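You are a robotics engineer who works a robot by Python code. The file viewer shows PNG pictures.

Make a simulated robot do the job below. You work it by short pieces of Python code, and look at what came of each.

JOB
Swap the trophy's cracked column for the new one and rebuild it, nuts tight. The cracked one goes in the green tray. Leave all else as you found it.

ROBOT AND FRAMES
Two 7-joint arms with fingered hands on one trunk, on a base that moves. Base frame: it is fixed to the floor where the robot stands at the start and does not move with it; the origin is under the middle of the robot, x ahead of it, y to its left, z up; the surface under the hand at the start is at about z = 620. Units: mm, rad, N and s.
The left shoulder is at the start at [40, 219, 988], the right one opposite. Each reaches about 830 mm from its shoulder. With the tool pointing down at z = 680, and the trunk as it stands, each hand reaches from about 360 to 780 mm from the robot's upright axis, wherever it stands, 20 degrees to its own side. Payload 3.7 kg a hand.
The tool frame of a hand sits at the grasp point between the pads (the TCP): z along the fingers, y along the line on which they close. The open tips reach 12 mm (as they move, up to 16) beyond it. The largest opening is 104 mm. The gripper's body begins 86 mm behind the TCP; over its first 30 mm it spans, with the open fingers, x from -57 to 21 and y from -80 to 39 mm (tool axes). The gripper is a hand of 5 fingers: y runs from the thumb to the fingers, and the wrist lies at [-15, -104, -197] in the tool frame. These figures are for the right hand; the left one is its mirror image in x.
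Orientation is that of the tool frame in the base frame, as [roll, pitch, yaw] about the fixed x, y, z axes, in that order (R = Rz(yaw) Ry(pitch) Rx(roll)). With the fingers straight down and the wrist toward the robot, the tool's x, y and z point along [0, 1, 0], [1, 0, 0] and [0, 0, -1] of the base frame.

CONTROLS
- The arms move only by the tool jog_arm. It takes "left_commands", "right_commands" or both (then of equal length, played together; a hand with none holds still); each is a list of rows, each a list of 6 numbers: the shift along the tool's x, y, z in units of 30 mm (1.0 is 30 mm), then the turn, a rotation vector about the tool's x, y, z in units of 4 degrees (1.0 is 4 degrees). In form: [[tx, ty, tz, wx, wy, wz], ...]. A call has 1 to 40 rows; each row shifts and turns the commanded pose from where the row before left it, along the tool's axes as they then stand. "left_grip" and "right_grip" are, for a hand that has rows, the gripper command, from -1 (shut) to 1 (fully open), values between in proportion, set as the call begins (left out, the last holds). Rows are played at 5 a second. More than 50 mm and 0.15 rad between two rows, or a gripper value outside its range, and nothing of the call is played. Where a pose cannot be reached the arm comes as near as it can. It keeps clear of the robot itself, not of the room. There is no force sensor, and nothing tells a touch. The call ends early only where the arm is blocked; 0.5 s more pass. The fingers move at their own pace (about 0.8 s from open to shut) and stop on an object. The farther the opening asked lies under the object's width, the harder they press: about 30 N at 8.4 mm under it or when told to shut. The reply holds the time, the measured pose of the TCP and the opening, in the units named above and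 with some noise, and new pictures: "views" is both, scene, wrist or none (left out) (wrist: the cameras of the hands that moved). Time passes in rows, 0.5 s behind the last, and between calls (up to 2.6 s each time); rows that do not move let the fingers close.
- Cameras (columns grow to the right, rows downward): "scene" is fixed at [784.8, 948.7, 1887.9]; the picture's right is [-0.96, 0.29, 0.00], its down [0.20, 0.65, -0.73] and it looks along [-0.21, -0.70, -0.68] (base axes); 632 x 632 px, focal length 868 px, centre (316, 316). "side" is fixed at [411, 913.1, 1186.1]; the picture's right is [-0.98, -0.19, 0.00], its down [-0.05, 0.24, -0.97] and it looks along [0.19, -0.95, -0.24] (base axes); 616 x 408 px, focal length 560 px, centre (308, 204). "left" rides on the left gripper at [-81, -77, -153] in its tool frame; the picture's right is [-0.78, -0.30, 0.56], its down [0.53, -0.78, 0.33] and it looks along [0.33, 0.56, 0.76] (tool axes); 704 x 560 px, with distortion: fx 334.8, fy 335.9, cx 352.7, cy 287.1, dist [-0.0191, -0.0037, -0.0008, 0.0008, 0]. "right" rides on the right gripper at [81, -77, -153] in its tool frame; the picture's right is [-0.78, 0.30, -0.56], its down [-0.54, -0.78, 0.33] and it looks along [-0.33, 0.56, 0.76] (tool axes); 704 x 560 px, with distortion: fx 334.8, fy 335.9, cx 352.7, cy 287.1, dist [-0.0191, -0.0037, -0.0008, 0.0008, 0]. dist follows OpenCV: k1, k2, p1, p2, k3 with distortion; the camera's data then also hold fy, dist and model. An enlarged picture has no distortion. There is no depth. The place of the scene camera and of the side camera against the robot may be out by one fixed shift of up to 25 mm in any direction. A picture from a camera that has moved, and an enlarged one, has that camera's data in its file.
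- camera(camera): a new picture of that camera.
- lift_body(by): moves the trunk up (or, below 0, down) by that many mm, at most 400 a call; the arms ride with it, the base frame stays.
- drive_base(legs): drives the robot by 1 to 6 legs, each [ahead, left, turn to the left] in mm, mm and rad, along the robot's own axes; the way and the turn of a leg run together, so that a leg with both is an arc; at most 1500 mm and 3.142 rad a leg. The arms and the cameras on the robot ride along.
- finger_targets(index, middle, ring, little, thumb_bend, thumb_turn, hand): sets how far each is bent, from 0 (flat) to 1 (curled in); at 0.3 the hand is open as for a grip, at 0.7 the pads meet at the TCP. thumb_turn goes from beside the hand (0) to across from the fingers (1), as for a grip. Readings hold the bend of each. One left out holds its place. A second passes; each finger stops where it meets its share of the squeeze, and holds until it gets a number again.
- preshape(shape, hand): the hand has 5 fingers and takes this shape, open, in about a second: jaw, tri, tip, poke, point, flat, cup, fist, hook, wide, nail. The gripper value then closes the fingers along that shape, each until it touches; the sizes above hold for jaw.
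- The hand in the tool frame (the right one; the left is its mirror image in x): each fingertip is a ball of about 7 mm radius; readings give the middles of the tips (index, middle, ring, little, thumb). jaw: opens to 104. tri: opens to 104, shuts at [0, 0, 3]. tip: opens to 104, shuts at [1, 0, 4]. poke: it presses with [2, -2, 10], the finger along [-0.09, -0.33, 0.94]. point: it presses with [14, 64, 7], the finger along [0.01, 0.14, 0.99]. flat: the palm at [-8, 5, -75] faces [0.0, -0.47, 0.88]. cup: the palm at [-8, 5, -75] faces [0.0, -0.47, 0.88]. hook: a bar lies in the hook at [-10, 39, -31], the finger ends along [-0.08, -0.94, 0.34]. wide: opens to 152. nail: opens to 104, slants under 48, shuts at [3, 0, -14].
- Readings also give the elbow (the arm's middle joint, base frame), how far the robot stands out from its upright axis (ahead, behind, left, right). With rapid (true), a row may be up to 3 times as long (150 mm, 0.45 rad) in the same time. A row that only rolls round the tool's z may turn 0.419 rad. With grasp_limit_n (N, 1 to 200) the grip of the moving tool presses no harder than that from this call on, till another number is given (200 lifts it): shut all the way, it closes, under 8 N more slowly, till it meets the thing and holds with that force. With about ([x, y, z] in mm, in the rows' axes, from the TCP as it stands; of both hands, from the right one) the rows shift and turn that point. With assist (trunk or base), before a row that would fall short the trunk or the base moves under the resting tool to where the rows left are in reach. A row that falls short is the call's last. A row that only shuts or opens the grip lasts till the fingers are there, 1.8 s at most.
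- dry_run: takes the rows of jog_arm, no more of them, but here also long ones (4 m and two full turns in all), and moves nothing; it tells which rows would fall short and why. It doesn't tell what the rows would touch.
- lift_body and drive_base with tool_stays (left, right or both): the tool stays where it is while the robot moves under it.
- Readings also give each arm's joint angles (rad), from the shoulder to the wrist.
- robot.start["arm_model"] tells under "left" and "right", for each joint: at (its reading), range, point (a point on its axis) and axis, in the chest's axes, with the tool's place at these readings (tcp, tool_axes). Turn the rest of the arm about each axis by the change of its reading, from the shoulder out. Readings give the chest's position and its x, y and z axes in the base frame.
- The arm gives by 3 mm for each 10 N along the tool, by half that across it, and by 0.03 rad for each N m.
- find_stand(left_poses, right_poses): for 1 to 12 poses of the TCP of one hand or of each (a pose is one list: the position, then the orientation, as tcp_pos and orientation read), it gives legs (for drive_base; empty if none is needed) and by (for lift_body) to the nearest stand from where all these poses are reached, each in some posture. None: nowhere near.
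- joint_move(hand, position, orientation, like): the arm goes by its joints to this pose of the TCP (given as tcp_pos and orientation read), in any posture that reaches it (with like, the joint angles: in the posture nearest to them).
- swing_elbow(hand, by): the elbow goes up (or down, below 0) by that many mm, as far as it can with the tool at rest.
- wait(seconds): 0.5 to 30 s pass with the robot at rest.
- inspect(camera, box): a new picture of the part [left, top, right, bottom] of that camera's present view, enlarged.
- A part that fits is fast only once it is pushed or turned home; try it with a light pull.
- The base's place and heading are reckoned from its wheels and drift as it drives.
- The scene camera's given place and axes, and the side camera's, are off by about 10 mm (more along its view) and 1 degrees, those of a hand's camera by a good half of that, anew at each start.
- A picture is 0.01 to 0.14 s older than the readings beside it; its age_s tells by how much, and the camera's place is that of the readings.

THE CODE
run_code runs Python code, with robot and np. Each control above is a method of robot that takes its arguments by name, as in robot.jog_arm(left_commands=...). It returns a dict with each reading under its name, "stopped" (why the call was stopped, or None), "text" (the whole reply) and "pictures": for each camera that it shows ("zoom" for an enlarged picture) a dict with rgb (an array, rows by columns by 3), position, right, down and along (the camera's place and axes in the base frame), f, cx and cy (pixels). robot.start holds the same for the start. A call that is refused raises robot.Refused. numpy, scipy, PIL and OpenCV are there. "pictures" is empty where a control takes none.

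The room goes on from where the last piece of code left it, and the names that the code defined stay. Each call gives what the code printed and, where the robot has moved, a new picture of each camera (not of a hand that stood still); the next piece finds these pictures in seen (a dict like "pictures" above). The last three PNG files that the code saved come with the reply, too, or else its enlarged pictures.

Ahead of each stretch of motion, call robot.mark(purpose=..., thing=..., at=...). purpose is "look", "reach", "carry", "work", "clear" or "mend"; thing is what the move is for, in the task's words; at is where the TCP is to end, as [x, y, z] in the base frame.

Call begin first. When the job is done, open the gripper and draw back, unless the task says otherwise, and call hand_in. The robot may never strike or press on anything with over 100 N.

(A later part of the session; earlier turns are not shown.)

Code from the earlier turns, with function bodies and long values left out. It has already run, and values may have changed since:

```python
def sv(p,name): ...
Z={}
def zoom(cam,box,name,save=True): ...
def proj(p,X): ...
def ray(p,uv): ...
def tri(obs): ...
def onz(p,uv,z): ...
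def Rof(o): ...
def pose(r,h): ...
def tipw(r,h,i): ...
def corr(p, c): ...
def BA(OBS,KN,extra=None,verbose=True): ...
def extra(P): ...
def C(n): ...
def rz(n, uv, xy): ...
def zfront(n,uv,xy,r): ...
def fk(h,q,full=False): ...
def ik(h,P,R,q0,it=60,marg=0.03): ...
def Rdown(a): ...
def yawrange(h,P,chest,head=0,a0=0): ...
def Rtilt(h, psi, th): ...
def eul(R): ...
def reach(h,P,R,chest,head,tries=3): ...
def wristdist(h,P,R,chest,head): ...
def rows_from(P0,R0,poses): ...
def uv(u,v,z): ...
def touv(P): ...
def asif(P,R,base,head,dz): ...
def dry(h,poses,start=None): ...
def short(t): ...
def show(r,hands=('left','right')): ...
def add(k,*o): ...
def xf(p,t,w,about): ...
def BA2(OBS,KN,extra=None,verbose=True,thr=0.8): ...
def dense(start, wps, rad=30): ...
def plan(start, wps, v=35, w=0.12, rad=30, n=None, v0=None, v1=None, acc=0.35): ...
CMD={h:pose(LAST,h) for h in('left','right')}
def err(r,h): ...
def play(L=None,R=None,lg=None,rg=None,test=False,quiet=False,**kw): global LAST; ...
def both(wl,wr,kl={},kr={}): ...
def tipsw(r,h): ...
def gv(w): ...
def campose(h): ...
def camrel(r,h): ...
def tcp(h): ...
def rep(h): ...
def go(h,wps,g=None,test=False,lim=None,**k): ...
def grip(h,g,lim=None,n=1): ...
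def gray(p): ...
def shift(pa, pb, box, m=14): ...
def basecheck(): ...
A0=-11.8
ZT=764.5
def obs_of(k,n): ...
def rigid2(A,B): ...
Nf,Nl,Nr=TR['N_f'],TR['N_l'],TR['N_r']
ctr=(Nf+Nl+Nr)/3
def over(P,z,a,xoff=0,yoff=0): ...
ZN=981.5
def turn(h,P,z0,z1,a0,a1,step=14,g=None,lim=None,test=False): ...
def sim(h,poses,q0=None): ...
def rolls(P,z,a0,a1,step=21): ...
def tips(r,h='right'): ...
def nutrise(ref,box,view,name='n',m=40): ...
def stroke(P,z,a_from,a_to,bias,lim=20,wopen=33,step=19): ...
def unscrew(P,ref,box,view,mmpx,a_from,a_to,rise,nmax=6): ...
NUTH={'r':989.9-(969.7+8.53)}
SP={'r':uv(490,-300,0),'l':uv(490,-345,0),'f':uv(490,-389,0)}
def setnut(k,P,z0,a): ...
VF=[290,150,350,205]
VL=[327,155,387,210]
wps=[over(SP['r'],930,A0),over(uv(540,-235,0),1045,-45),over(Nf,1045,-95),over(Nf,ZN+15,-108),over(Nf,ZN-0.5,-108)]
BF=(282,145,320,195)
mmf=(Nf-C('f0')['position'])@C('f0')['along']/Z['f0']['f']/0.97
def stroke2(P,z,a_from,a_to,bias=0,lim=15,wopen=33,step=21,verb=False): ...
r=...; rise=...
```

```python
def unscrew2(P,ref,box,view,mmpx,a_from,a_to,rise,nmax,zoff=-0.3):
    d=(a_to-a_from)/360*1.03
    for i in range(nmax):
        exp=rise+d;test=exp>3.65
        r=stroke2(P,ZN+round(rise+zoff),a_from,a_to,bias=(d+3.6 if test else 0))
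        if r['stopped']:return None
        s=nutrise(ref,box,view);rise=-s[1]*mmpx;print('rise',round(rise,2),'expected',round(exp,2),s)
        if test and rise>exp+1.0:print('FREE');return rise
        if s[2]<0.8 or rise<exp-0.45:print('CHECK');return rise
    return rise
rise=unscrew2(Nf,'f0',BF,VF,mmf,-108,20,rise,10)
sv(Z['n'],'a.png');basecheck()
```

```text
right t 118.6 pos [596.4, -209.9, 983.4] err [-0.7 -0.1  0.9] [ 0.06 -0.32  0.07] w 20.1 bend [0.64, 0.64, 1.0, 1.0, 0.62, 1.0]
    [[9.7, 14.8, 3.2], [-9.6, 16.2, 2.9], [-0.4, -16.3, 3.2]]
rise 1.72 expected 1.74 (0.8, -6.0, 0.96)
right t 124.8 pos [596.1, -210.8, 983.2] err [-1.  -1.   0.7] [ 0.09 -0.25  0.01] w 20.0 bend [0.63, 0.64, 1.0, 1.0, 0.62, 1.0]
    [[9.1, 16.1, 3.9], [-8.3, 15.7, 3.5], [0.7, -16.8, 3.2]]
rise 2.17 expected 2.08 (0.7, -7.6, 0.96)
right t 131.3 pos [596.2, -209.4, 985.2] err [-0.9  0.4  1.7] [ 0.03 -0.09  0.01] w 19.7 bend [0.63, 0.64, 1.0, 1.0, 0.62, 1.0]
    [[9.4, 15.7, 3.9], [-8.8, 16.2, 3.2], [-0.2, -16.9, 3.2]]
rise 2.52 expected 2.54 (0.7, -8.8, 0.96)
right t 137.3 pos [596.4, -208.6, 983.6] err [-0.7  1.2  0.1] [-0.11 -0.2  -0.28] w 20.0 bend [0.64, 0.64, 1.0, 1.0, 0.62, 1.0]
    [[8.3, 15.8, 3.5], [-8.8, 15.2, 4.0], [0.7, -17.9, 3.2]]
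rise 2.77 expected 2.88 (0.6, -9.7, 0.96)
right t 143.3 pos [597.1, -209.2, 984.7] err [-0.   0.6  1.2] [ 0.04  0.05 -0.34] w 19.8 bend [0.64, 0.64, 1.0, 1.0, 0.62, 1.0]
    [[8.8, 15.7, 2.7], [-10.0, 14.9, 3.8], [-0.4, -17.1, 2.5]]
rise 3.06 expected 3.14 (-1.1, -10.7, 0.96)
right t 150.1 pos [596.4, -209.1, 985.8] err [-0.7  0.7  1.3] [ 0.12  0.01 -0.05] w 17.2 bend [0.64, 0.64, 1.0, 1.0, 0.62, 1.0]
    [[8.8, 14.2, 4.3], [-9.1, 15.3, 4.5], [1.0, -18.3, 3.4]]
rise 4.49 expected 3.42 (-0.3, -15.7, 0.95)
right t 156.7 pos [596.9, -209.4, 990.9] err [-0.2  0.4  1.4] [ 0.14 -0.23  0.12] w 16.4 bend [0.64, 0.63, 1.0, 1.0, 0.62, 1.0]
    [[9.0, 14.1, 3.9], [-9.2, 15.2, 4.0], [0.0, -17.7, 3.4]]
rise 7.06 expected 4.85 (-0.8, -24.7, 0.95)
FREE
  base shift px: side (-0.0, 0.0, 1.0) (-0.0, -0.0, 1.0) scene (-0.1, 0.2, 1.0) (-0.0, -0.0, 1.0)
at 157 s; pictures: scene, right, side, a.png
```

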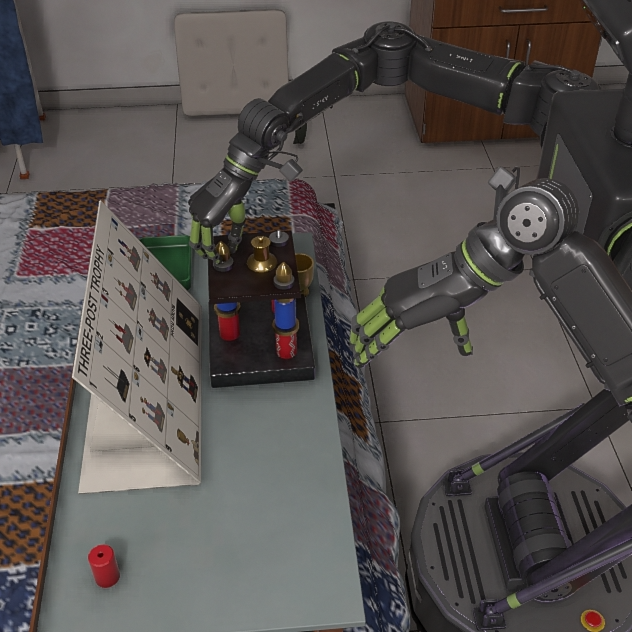

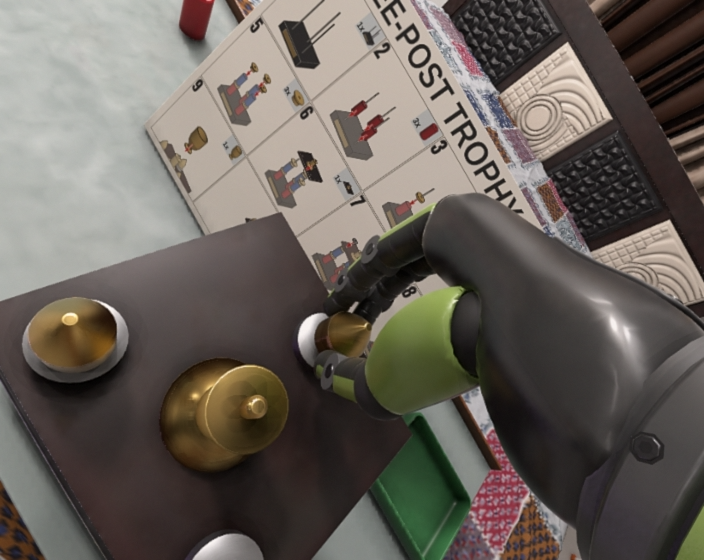

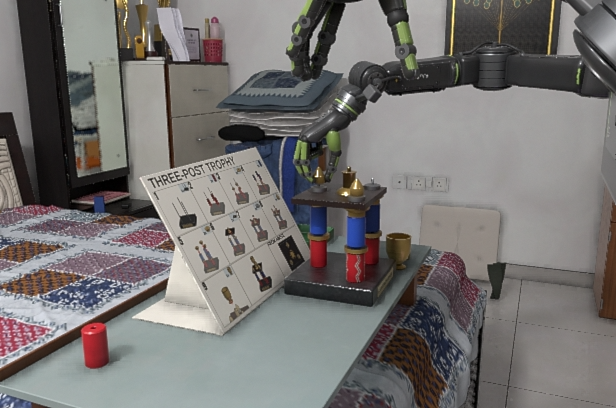

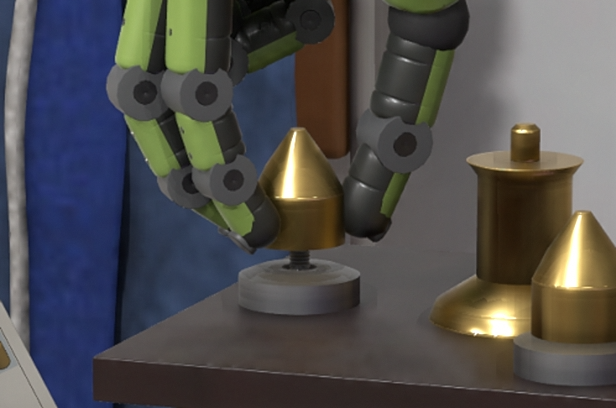

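```python
zoom('right',[280,280,400,400],'h_nut_f',save=False)
SP['f'],SP['l']=uv(490,-345,0),uv(490,-389,0)
NUTH['f']=990.7-(969.7+7.06)-0.5
r=setnut('f',Nf,990,20);print(tips(r))
zoom('right',[280,280,400,400],'b')
```

```text
dry [18] every row is in reach
right t 161.3 pos [407.9, -437.9, 779.6] err [-1.2  0.   2. ] [0.06 0.02 0.01] w 16.6 bend [0.65, 0.63, 1.0, 1.0, 0.62, 1.0]
  cam-tcp [ 407.7 -438.   778.5] err [-1.4 -0.1  0.9] [ 0.14  0.12 -0.08]
[[9.0, 14.1, 3.9], [-9.2, 15.2, 4.0], [-1.0, -17.6, 3.1]]
at 161 s; pictures: scene, right, side, b.png
```

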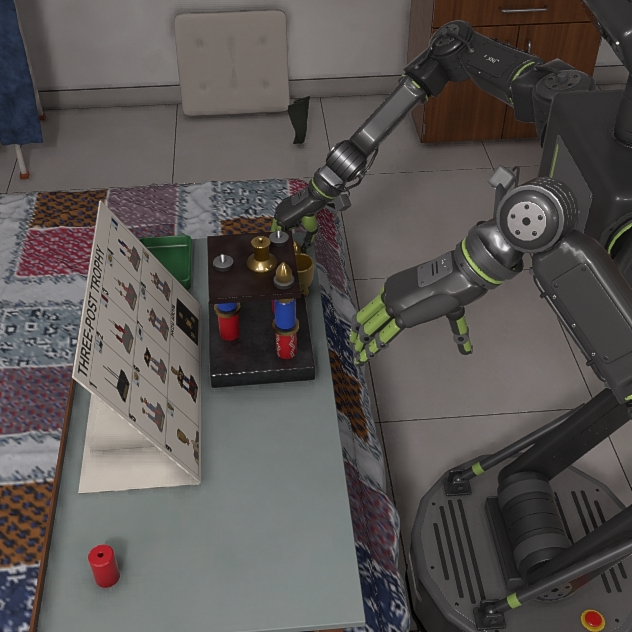

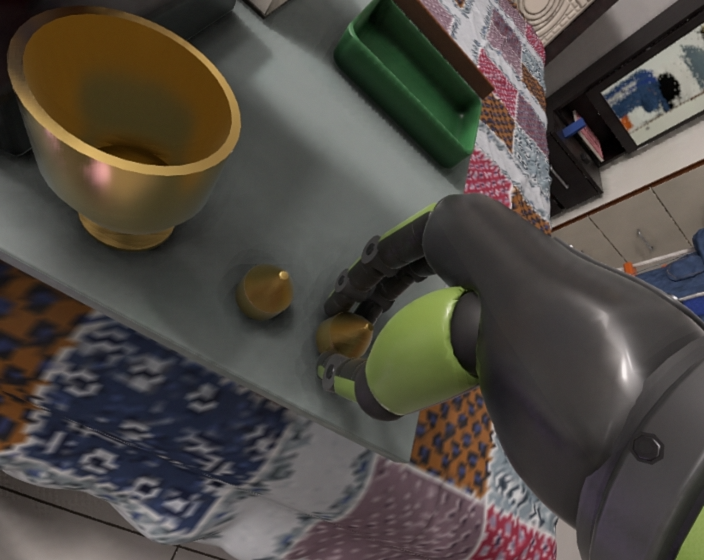

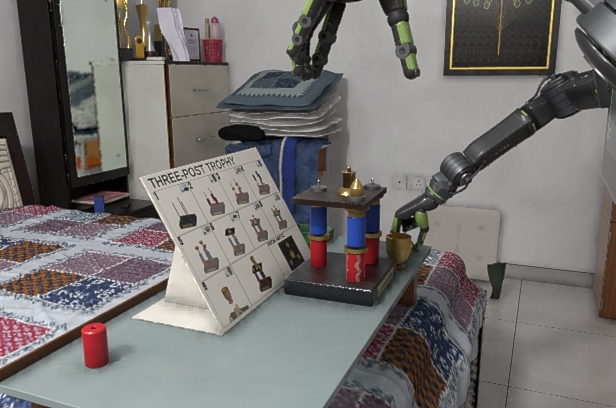

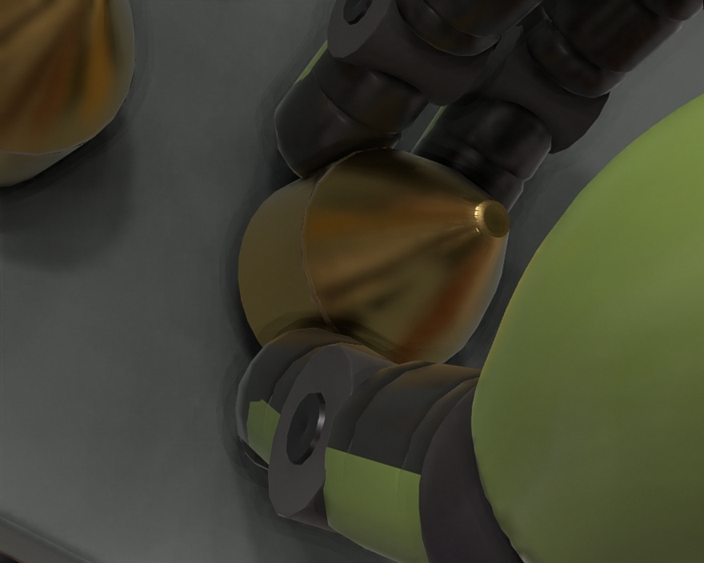

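```python
robot.mark(purpose='clear',thing='nut',at=[float(SP['f'][0]),float(SP['f'][1]),830])
r=grip('right',gv(40))
zoom('right',[280,280,400,400],'t_nut_f',save=False);zoom('side',VL,'l0',save=False)
def gor(h,wps,g=None,test=True,lim=None,**k):
    ps=plan(CMD[h],wps,**k);kw=dict(rapid=True)
    if lim is not None:kw['grasp_limit_n']=lim
    a={'L':ps,'lg':g} if h=='left' else {'R':ps,'rg':g}
    ok=play(test=True,**a)
    if test=='only' or not ok:return None
    r=play(**a,**kw);rep(h);return r
robot.mark(purpose='reach',thing='near left nut',at=[float(Nl[0]),float(Nl[1]),ZN])
wps=[over(SP['f'],930,A0),over(uv(500,-260,0),1045,-50),over(uv(505,-150,0),1050,-150),over(Nl,1045,-270),over(Nl,ZN+20,-308),over(Nl,ZN-0.5,-308)]
r=gor('right',wps,v=38,w=0.28,v0=10,v1=4,rad=[40,45,40,20,5])
zoom('right',[280,280,400,400],'a');zoom('side',VL,'b')
```

```text
right t 162.8 pos [408.0, -437.9, 779.8] err [-1.1  0.   2.2] [0.06 0.02 0.01] w 39.7 bend [0.54, 0.54, 0.96, 0.97, 0.55, 1.0]
  cam-tcp [ 407.7 -438.   778.7] err [-1.4 -0.1  1.1] [ 0.15  0.13 -0.09]
  tips [[8.6, 27.3, 4.3], [-8.5, 28.5, 4.1], [-0.1, -28.8, 2.7]]
dry [27] every row is in reach
right t 168.7 pos [512.5, -133.4, 982.9] err [1.7 1.2 1.9] [ 0.19 -0.   -0.14] w 39.1 bend [0.54, 0.54, 0.95, 0.96, 0.55, 1.0]
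  cam-tcp [ 512.2 -133.5  982.5] err [1.4 1.1 1.5] [ 0.25  0.1  -0.32]
at 169 s; pictures: scene, right, side, a.png, b.png
```

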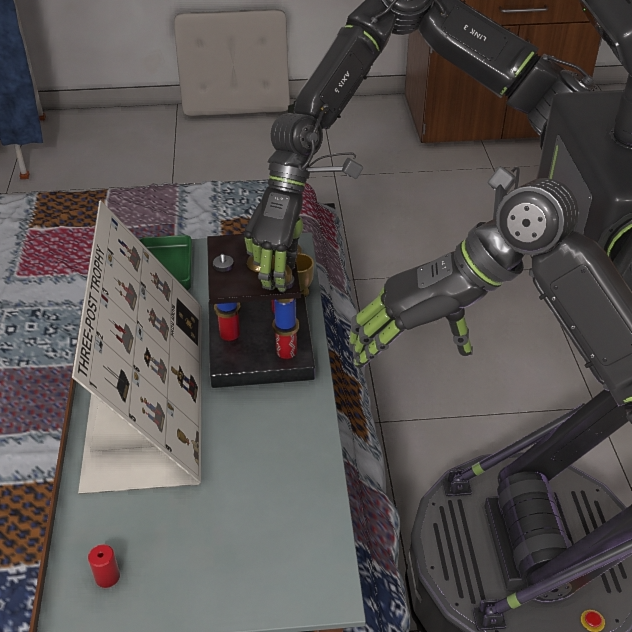

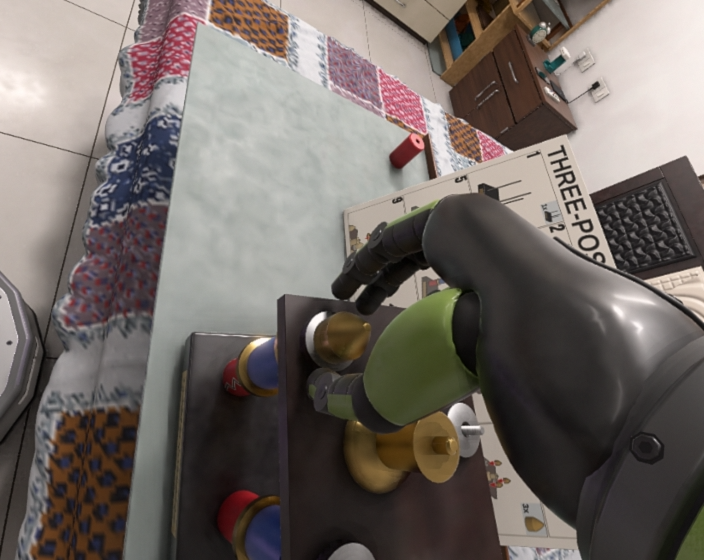

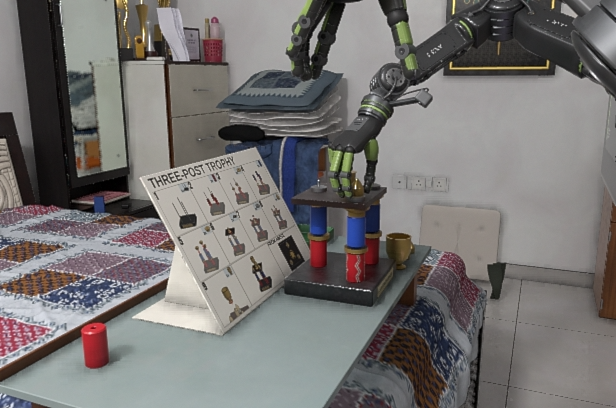

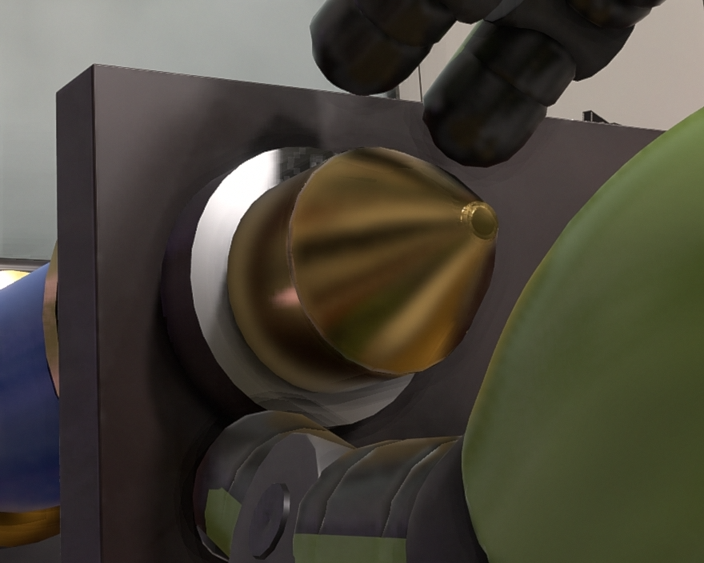

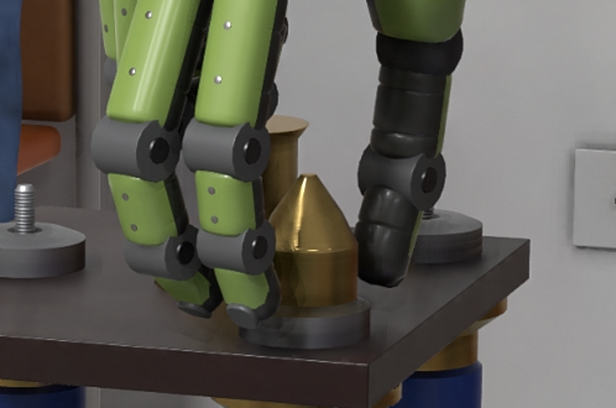

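```python
BL=(296,166,330,215)
robot.mark(purpose='work',thing='near left nut',at=[float(Nl[0]),float(Nl[1]),ZN])
r=grip('right',-1,lim=28)
r=play(R=[over(Nl,ZN-0.5,a) for a in(-304,-296,-286,-274,-258,-240,-220,-200,-180,-160,-140,-122,-112)]);print(tips(r))
basecheck();mml=(Nl-C('l0')['position'])@C('l0')['along']/Z['l0']['f']/0.97;print(mml,nutrise('l0',BL,VL));sv(Z['n'],'a.png')
```

```text
right t 170.0 pos [512.0, -130.6, 982.6] err [1.2 4.  1.6] [ 0.15 -0.05 -0.14] w 15.8 bend [0.65, 0.65, 0.95, 0.96, 0.6, 1.0]
  cam-tcp [ 511.1 -132.6  983.3] err [0.2 2.  2.3] [ 0.28 -0.03 -0.11]
  tips [[9.3, 11.9, 5.3], [-8.8, 13.5, 4.6], [-0.4, -21.7, 3.0]]
right t 173.2 pos [510.2, -133.9, 982.8] err [-0.6  0.7  1.8] [ 0.04  0.79 -0.11] w 5.0 bend [0.64, 0.69, 1.0, 1.0, 0.63, 1.0]
[[9.3, 11.2, 6.1], [-10.0, 9.0, 4.7], [0.4, -13.5, 2.0]]
  base shift px: side (-0.0, 0.0, 1.0) (-0.0, -0.0, 1.0) scene (-0.1, 0.2, 1.0) (-0.1, -0.1, 1.0)
0.2640870609800311 (-21.8, 1.8, 0.75)
at 173 s; pictures: scene, right, side, a.png
```

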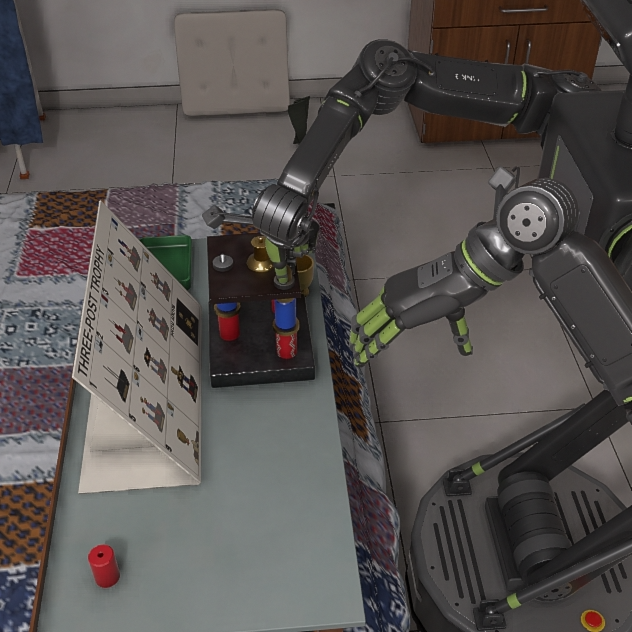

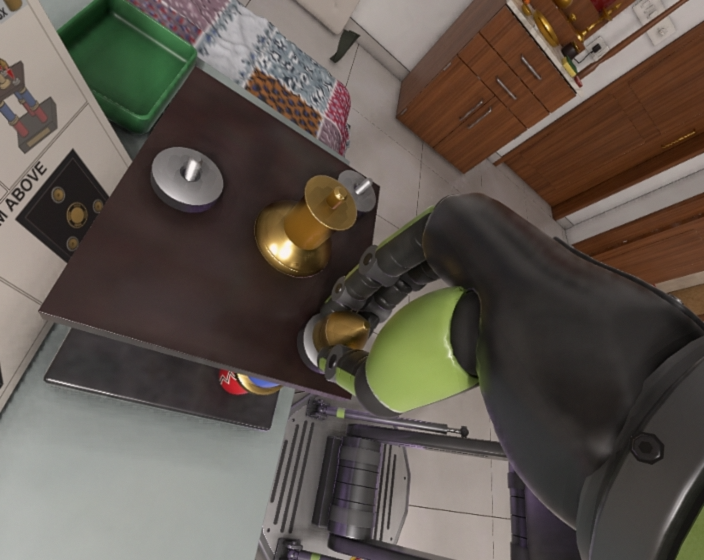

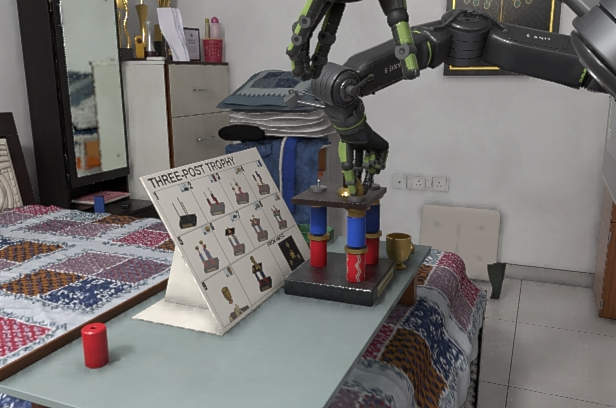

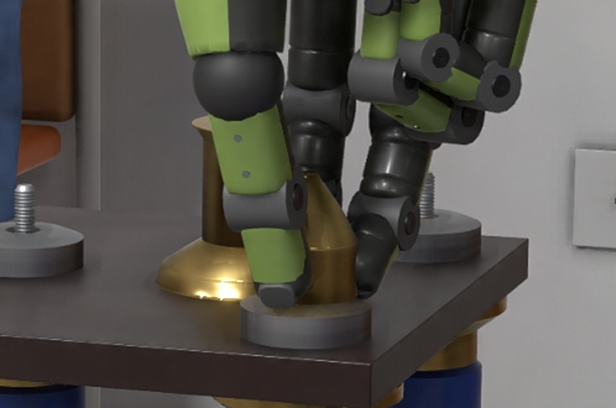

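```python
BL=(290,166,326,215)
def back(P,z,a_from,a_to,wopen=33,step=21):
    pre=[CMD['right']]+([over(P,z,a_to)] if np.linalg.norm(over(P,z,a_to)[0]-CMD['right'][0])>0.05 else [])
    return play(R=pre+rolls(P,z,a_to,a_from,step),rg=gv(wopen))
def fwd(P,z,a_from,a_to,bias=0,lim=15,step=21):
    r=play(R=[CMD['right']]*2+rolls(P,z,a_from,a_to,step)+([over(P,z+bias,a_to)] if bias else []),rg=-1,grasp_limit_n=lim);print('   ',tips(r));return r
Nl2=Nl+[-0.4,-0.8,0]
r=back(Nl2,ZN-1,-308,-112);s=nutrise('l0',BL,VL);print(s,-s[1]*mml);sv(Z['n'],'a.png')
r=fwd(Nl2,ZN-1,-308,-112)
r=back(Nl2,ZN,-308,-112);s=nutrise('l0',BL,VL);print(s,-s[1]*mml);sv(Z['n'],'b.png');basecheck()
```

```text
right t 177.8 pos [509.9, -134.9, 981.8] err [-0.5  0.5  1.3] [ 0.1   0.07 -0.19] w 34.7 bend [0.57, 0.57, 0.95, 0.96, 0.56, 1.0]
(-0.1, 0.2, 0.72) -0.05281741219600622
right t 181.6 pos [511.8, -134.1, 982.0] err [1.4 1.3 1.5] [ 0.04  0.48 -0.4 ] w 15.2 bend [0.68, 0.68, 1.0, 1.0, 0.63, 1.0]
    [[9.2, 10.7, 2.8], [-9.5, 11.0, 3.1], [3.7, -13.9, 2.3]]
right t 185.4 pos [511.5, -134.4, 982.0] err [1.1 1.  0.5] [-0.02 -0.27 -0.14] w 31.7 bend [0.58, 0.57, 0.95, 0.96, 0.58, 1.0]
(0.2, -0.6, 0.66) 0.15845223658801866
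  base shift px: side (-0.0, 0.0, 1.0) (-0.0, -0.0, 1.0) scene (-0.1, 0.2, 1.0) (-0.1, -0.0, 1.0)
at 185 s; pictures: scene, right, side, a.png, b.png
```

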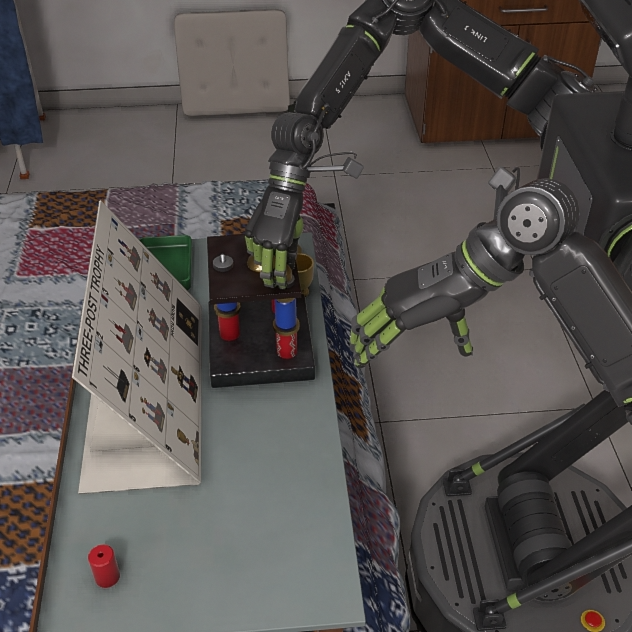

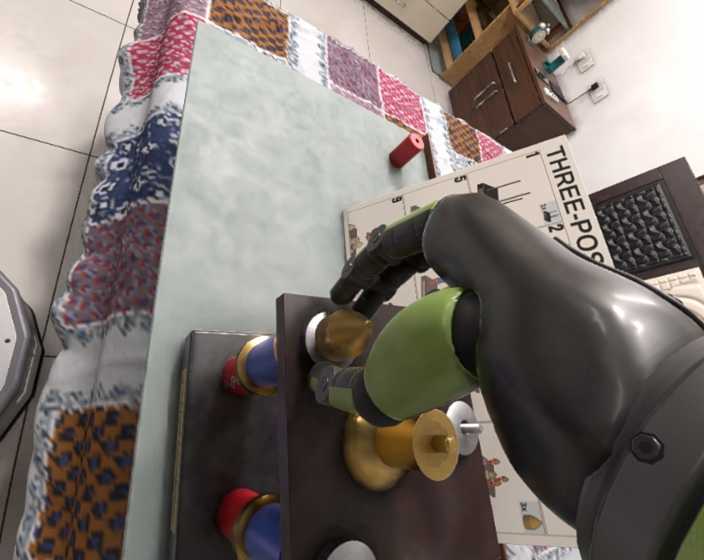

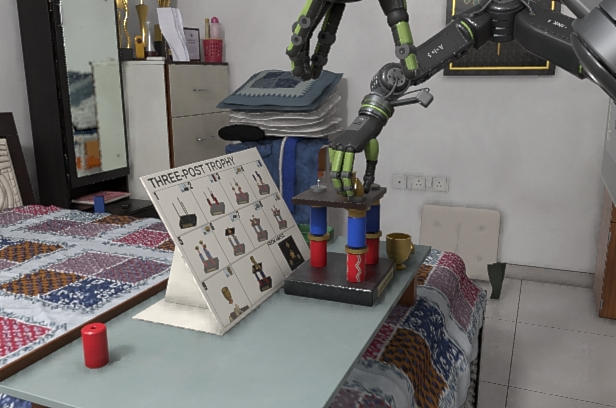

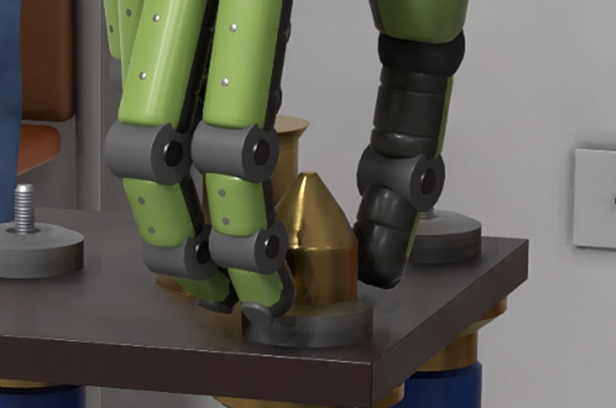

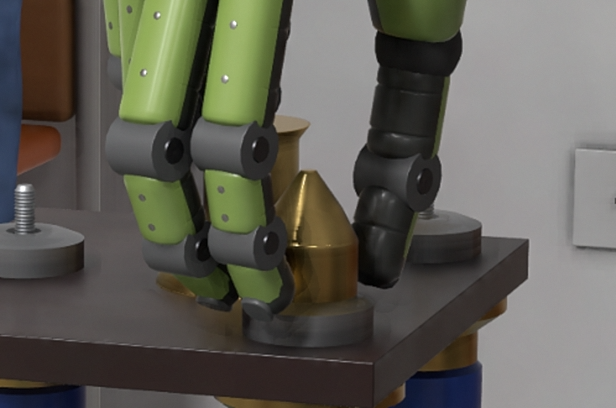

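```python
def topedge(p,x0,x1,y0,y1):
    a=p['rgb'].astype(float)[y0:y1,x0:x1].mean(1);yl=(a[:,0]-a[:,2])/(a.sum(1)+1)*3
    th=(np.median(yl[:4])+0.35)/2+0.02;i=np.argmax(yl>th);return y0+i-1+(th-yl[i-1])/(yl[i]-yl[i-1])
y0l=topedge(Z['l0'],304,314,130,200);print(y0l,topedge(Z['n'],304,314,130,200))
def risel():
    p=zoom('side',VL,'n',save=False);return (y0l-topedge(p,304,314,130,200))*mml
r=fwd(Nl2,ZN,-308,-112,step=13)
r=back(Nl2,ZN+0.5,-308,-112,step=18);print(risel());sv(Z['n'],'b.png')
```

```text
172.76744779785994 169.2131969947355
right t 190.0 pos [510.5, -134.4, 983.9] err [0.1 1.  2.4] [ 0.18  0.05 -0.29] w 18.1 bend [0.63, 0.64, 1.0, 1.0, 0.63, 1.0]
    [[9.8, 15.1, 3.6], [-9.2, 15.7, 4.3], [1.3, -17.2, 2.5]]
right t 194.0 pos [510.1, -133.7, 982.9] err [-0.3  1.7  0.9] [ 0.23 -0.32 -0.48] w 32.7 bend [0.57, 0.57, 0.95, 0.96, 0.58, 1.0]
1.5085895983622137
at 194 s; pictures: scene, side, b.png
```

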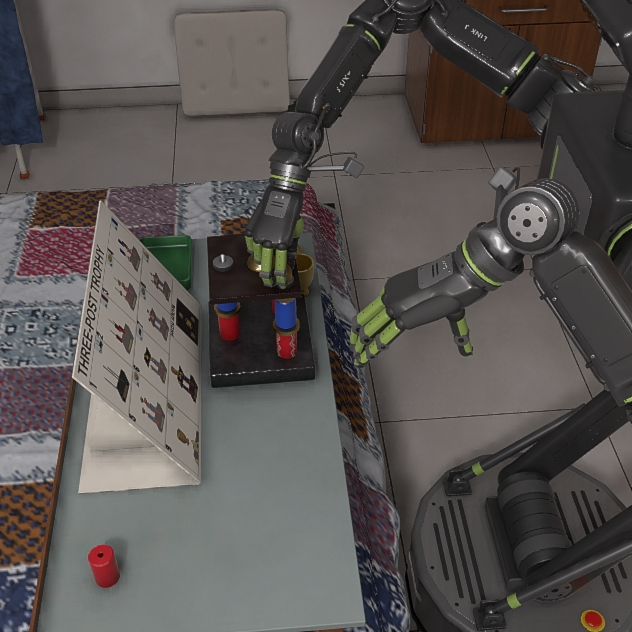

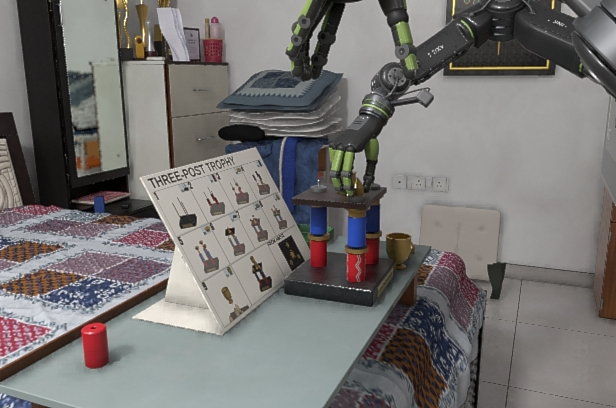

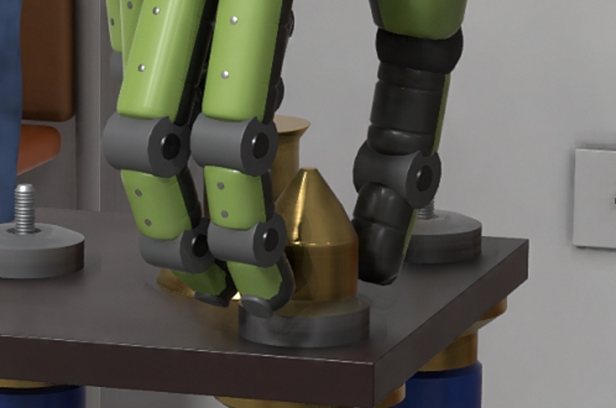

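```python
r=fwd(Nl2,ZN+0.5,-308,-112,step=13)
r=back(Nl2,ZN+0.5,-308,-112,step=18);print(risel())
r=fwd(Nl2,ZN+0.5,-308,-112,step=13)
r=back(Nl2,ZN+1.0,-312,-112,step=18);print(risel())
r=fwd(Nl2,ZN+1.0,-312,-110,step=13,bias=4.5);rep('right')
zoom('side',VL,'a');zoom('right',[280,280,400,400],'h_nut_l');basecheck()
```

```text
right t 198.6 pos [511.3, -134.4, 982.6] err [0.9 1.  0.6] [0.01 0.12 0.23] w 18.6 bend [0.64, 0.64, 1.0, 1.0, 0.63, 1.0]
    [[8.8, 16.0, 2.3], [-9.7, 14.8, 4.0], [-0.1, -17.3, 2.4]]
right t 202.3 pos [508.4, -134.6, 982.2] err [-2.   0.8  0.2] [ 0.08  0.16 -0.25] w 32.3 bend [0.57, 0.58, 0.95, 0.96, 0.57, 1.0]
2.015881942919621
right t 207.2 pos [509.3, -133.7, 983.7] err [-1.1  1.7  1.7] [-0.14  0.06 -0.  ] w 18.8 bend [0.64, 0.64, 1.0, 1.0, 0.62, 1.0]
    [[9.8, 15.0, 4.0], [-8.4, 15.3, 3.1], [0.6, -16.5, 3.2]]
right t 211.3 pos [509.1, -133.9, 983.7] err [-1.3  1.5  1.2] [-0.07  0.14 -0.26] w 33.4 bend [0.57, 0.58, 0.95, 0.96, 0.56, 1.0]
2.5861955448654395
right t 216.5 pos [511.9, -133.2, 986.4] err [ 1.5  2.2 -0.6] [-0.17  0.31  0.  ] w 17.3 bend [0.64, 0.64, 1.0, 1.0, 0.62, 1.0]
    [[9.7, 15.1, 4.4], [-9.2, 14.4, 3.7], [-0.8, -18.0, 3.3]]
  cam-tcp [ 510.3 -135.1  986.3] err [-0.1  0.3 -0.7] [-0.21  0.19 -0.17]
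  base shift px: side (-0.0, 0.0, 1.0) (0.0, 0.0, 1.0) scene (-0.0, 0.1, 1.0) (-0.0, -0.0, 1.0)
at 217 s; pictures: scene, right, side, a.png, h_nut_l.png
```

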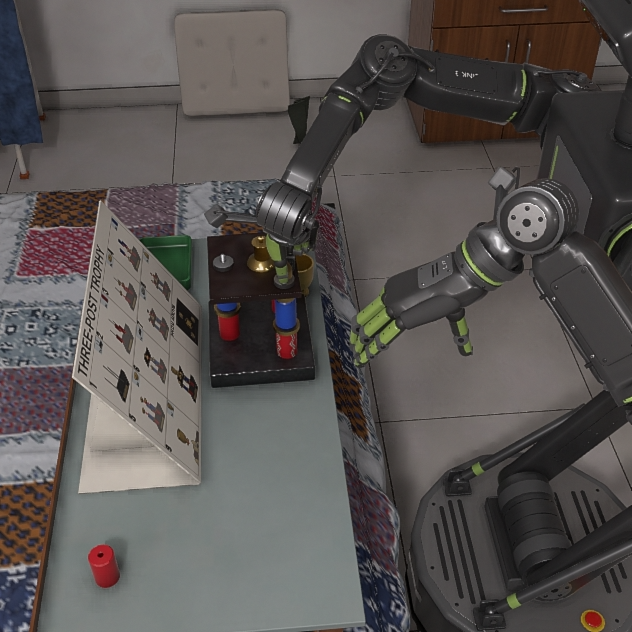

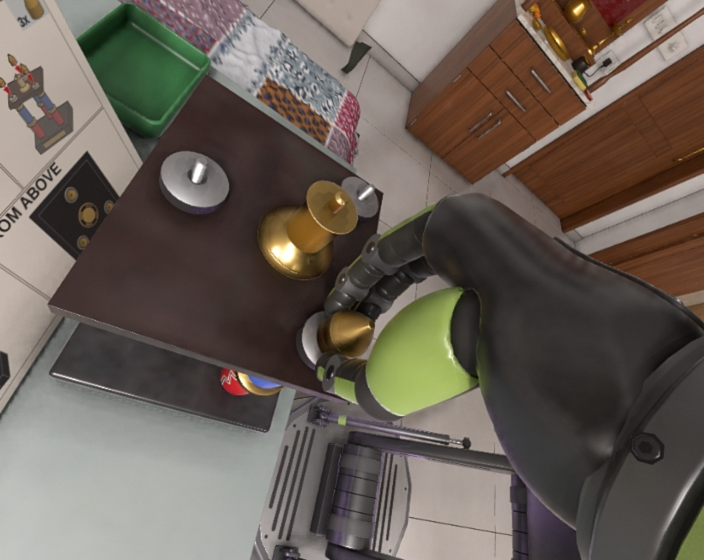

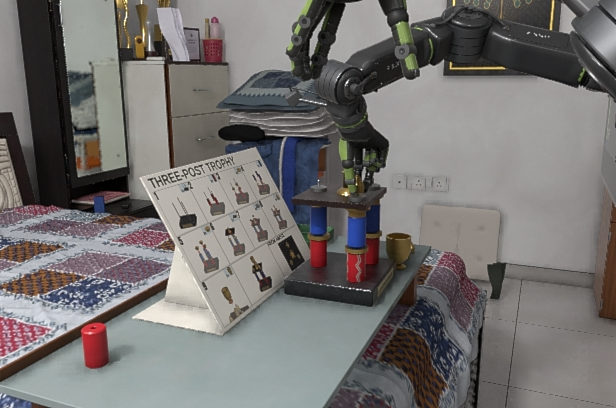

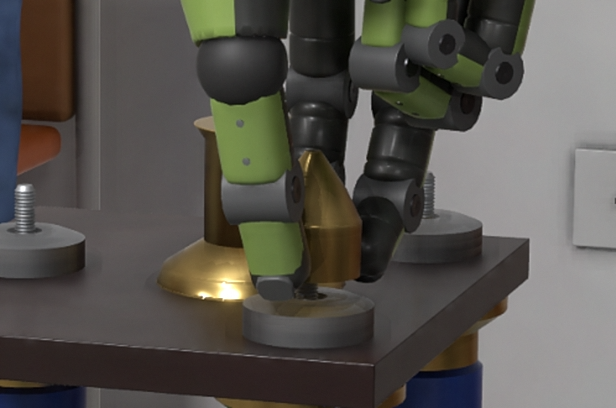

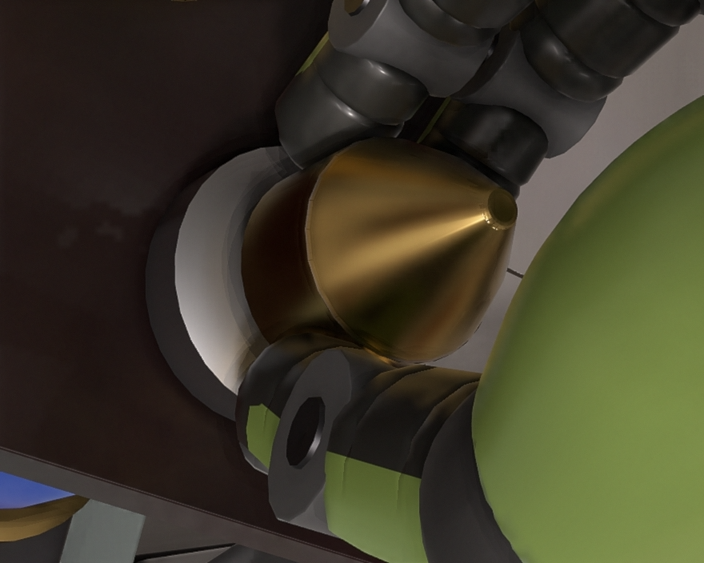

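```python
NUTH['l']=11.0
S=SP['l'];zt=ZT+NUTH['l']
robot.mark(purpose='carry',thing='nut',at=[float(S[0]),float(S[1]),float(zt)])
wps=[over(Nl2,1008,-110),over(uv(515,-45,0),1050,-100),over(uv(495,-270,0),1048,-30),over(S,940,A0),over(S,zt-0.3,A0)]
r=go('right',wps,test=True,v=38,w=0.145,v0=6,v1=2.5,rad=[8,20,45,40]);print(tips(r))
zoom('right',[280,280,400,400],'b')
```

```text
dry [22] every row is in reach
right t 221.5 pos [396.9, -481.2, 776.8] err [-3.2 -0.2  1.6] [ 0.14 -0.18 -0.22] w 17.4 bend [0.64, 0.64, 1.0, 1.0, 0.62, 1.0]
  cam-tcp [ 398.6 -480.6  776.4] err [-1.5  0.3  1.2] [ 0.21 -0.26 -0.32]
[[8.7, 13.9, 4.2], [-9.2, 14.4, 3.7], [-0.2, -18.6, 2.6]]
at 221 s; pictures: scene, right, side, b.png
```

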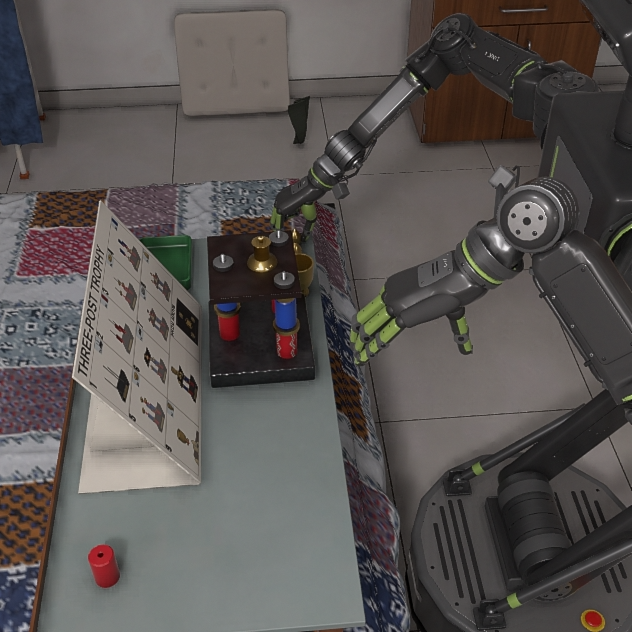

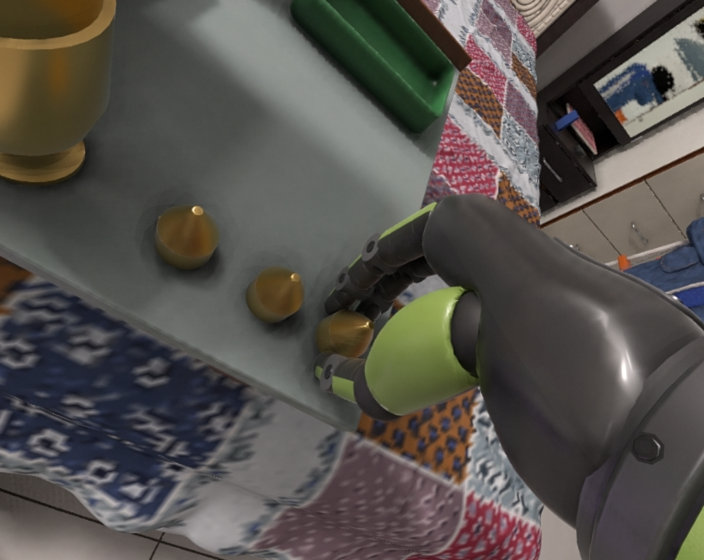

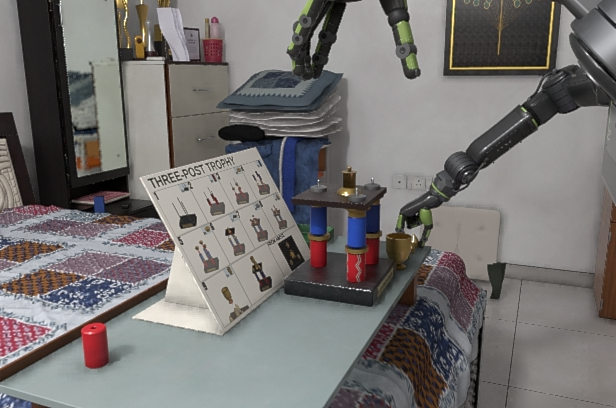

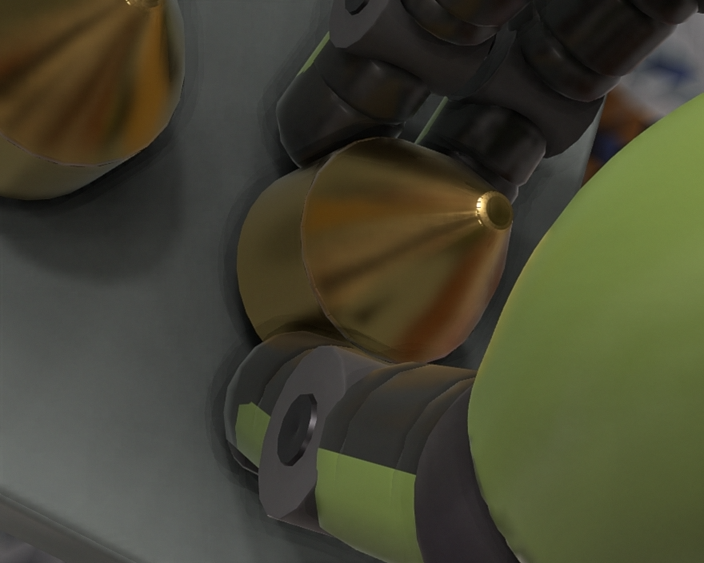

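```python
robot.mark(purpose='clear',thing='nut',at=[float(S[0]),float(S[1]),830])
r=grip('right',gv(46))
zoom('right',[280,280,400,400],'t_nut_l',save=False)
zoom('right',[130,180,400,400],'t_nuts')
zoom('scene',[200,205,308,313],'c_pl0');zoom('side',[288,150,392,219],'s_pl0')
```

```text
right t 223.7 pos [398.9, -480.9, 777.5] err [-1.2  0.1  2.3] [ 0.14 -0.18 -0.34] w 45.6 bend [0.52, 0.53, 0.95, 0.96, 0.53, 1.0]
  cam-tcp [ 398.6 -479.9  776.1] err [-1.5  1.1  0.9] [ 0.1  -0.14 -0.48]
  tips [[7.9, 30.3, 4.1], [-9.0, 30.2, 3.4], [-1.1, -30.9, 3.6]]
at 224 s; pictures: scene, right, side, t_nuts.png, c_pl0.png, s_pl0.png
```

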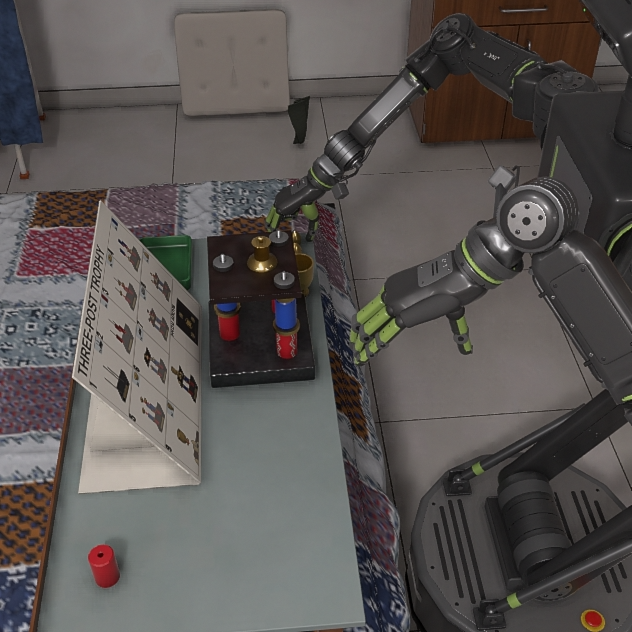

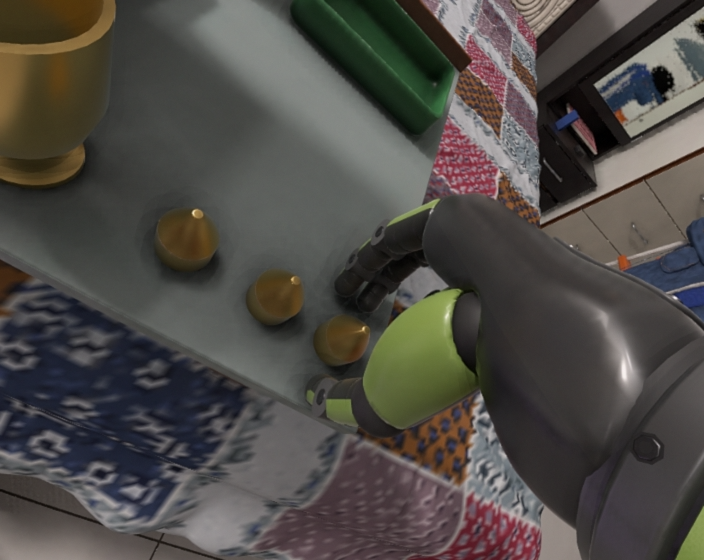

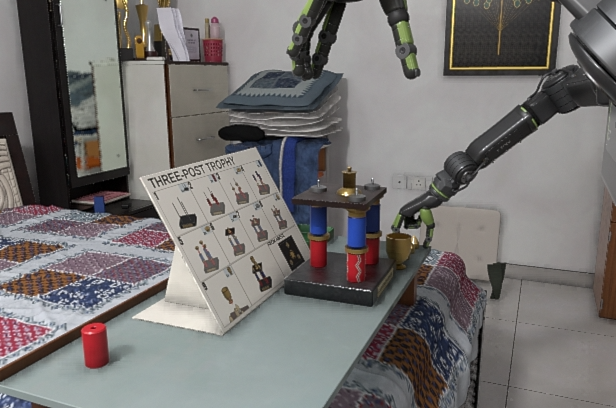

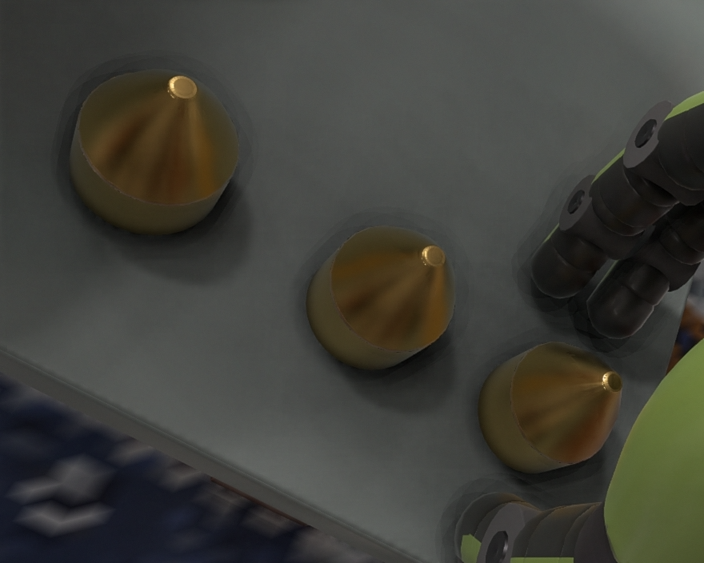

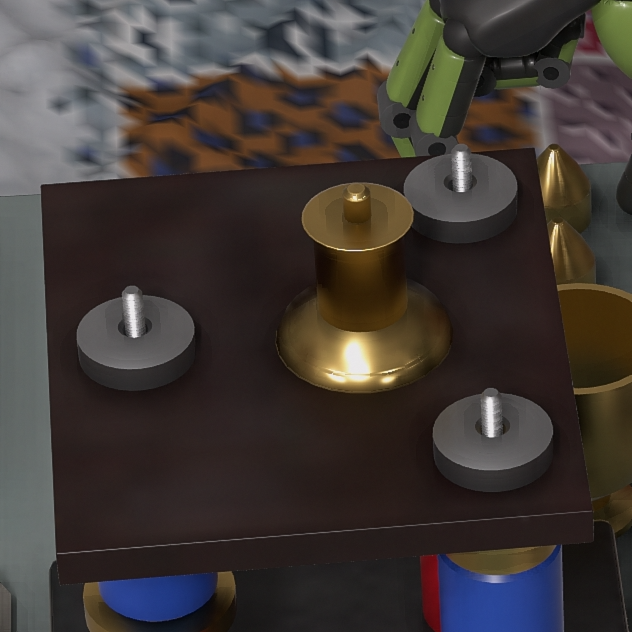

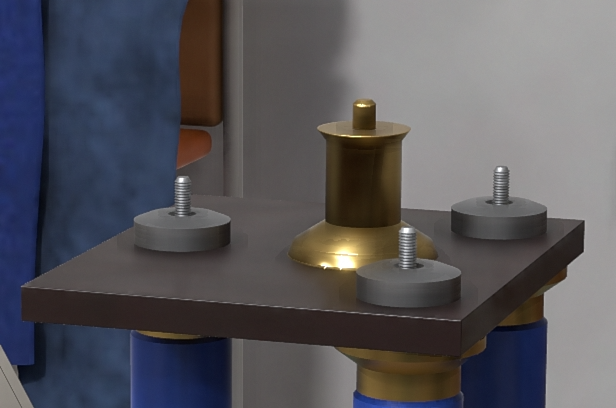

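```python
def t2(a,b,na='c_pl0',nb='s_pl0'):
    X,e=tri([(C(na),a),(C(nb),b)]);return X,np.round(e,1)
M={'rod_f':((132,290),(183,177)),'rod_r':((461,148),(501,167)),'rod_l':((491,392),(407,228)),'stud':((356,189),(364,101)),
   'fl':((57,553),(21,288)),'nl':((591,512),(461,321)),'nr':((534,148),(585,221)),'flange':((357.5,217),(364,129)),
   'w_f':((135.5,333),(182,218)),'w_r':((461,187),(499,207)),'w_l':((492.5,432),(408.5,271))}
PL={}
for k,(a,b) in M.items():
    X,e=t2(a,b);PL[k]=X;print(k,np.round(X,1),e,touv(X))
print('fr',onz(C('c_pl0'),(41,185),961.5));print(Nf,Nr,Nl,ctr)
for k,uvp in(('r',(182,87)),('f',(433,256)),('l',(611,381))):
    X=onz(C('t_nuts'),uvp,ZT+34);print(k,np.round(X,1),np.round(SP[k],1))
```

```text
rod_f [ 597.  -209.3  984.6] [0. 0.] [627.2 -82.8 984.6]
rod_r [ 489.2 -246.5  984.5] [0. 0.] [ 529.3 -141.2  984.5]
rod_l [ 510.8 -135.   984.1] [0.2 0.2] [527.6 -27.7 984.1]
stud [ 532.4 -197.2 1015. ] [0.1 0.1] [ 561.5  -84.2 1015. ]
fl [ 637.6 -130.6  960.8] [0.3 0.3] [650.9   2.5 960.8]
nl [ 490.7 -103.5  961. ] [0.3 0.3] [501.5  -1.  961. ]
nr [ 460.6 -270.2  961.2] [0.2 0.2] [ 506.1 -170.3  961.2]
flange [ 532.4 -196.9 1005.4] [0.1 0.1] [ 561.4  -83.9 1005.4]
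w_f [ 597.3 -207.7  970.3] [0.2 0.2] [627.2 -81.2 970.3]
w_r [ 489.7 -246.6  970. ] [0. 0.] [ 529.8 -141.3  970. ]
w_l [ 510.5 -135.   969.8] [0.2 0.2] [527.3 -27.7 969.8]
fr [ 607.84827245 -296.0878685   961.5       ]
[ 597.10245705 -209.75989505 1003.70847726] [ 489.08403175 -246.73351912 1003.65262418] [ 510.80755555 -134.60128081 1003.66705212] [ 532.33134811 -197.03156499 1003.67605119]
r [ 416.4 -392.6  798.5] [ 418.3 -393.9    0. ]
f [ 405.5 -439.1  798.5] [ 409.1 -437.9    0. ]
l [ 395.  -479.5  798.5] [ 400.1 -481.     0. ]
at 224 s; pictures: none, as the robot has not moved
```

```python
RIS=PL['flange'].copy();ZP=983.5
robot.mark(purpose='reach',thing='top plate',at=[float(RIS[0]),float(RIS[1]),ZP])
wps=[over(S,930,A0),over(uv(520,-250,0),1050,A0),over(RIS,1052,A0),over(RIS,ZP,A0)]
r=go('right',wps,test=True,v=38,v0=10,v1=3,rad=[45,45,22])
zoom('side',[288,150,392,219],'a');zoom('right',[250,260,430,420],'b')
```

```text
dry [18] every row is in reach
right t 228.3 pos [533.2, -195.2, 985.5] err [0.8 1.7 2. ] [-0.04  0.1  -0.45] w 45.7 bend [0.52, 0.53, 0.95, 0.96, 0.53, 1.0]
  cam-tcp [ 532.7 -197.   984.2] err [ 0.4 -0.1  0.7] [-0.1  -0.07 -0.42]
at 228 s; pictures: scene, right, side, a.png, b.png
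```

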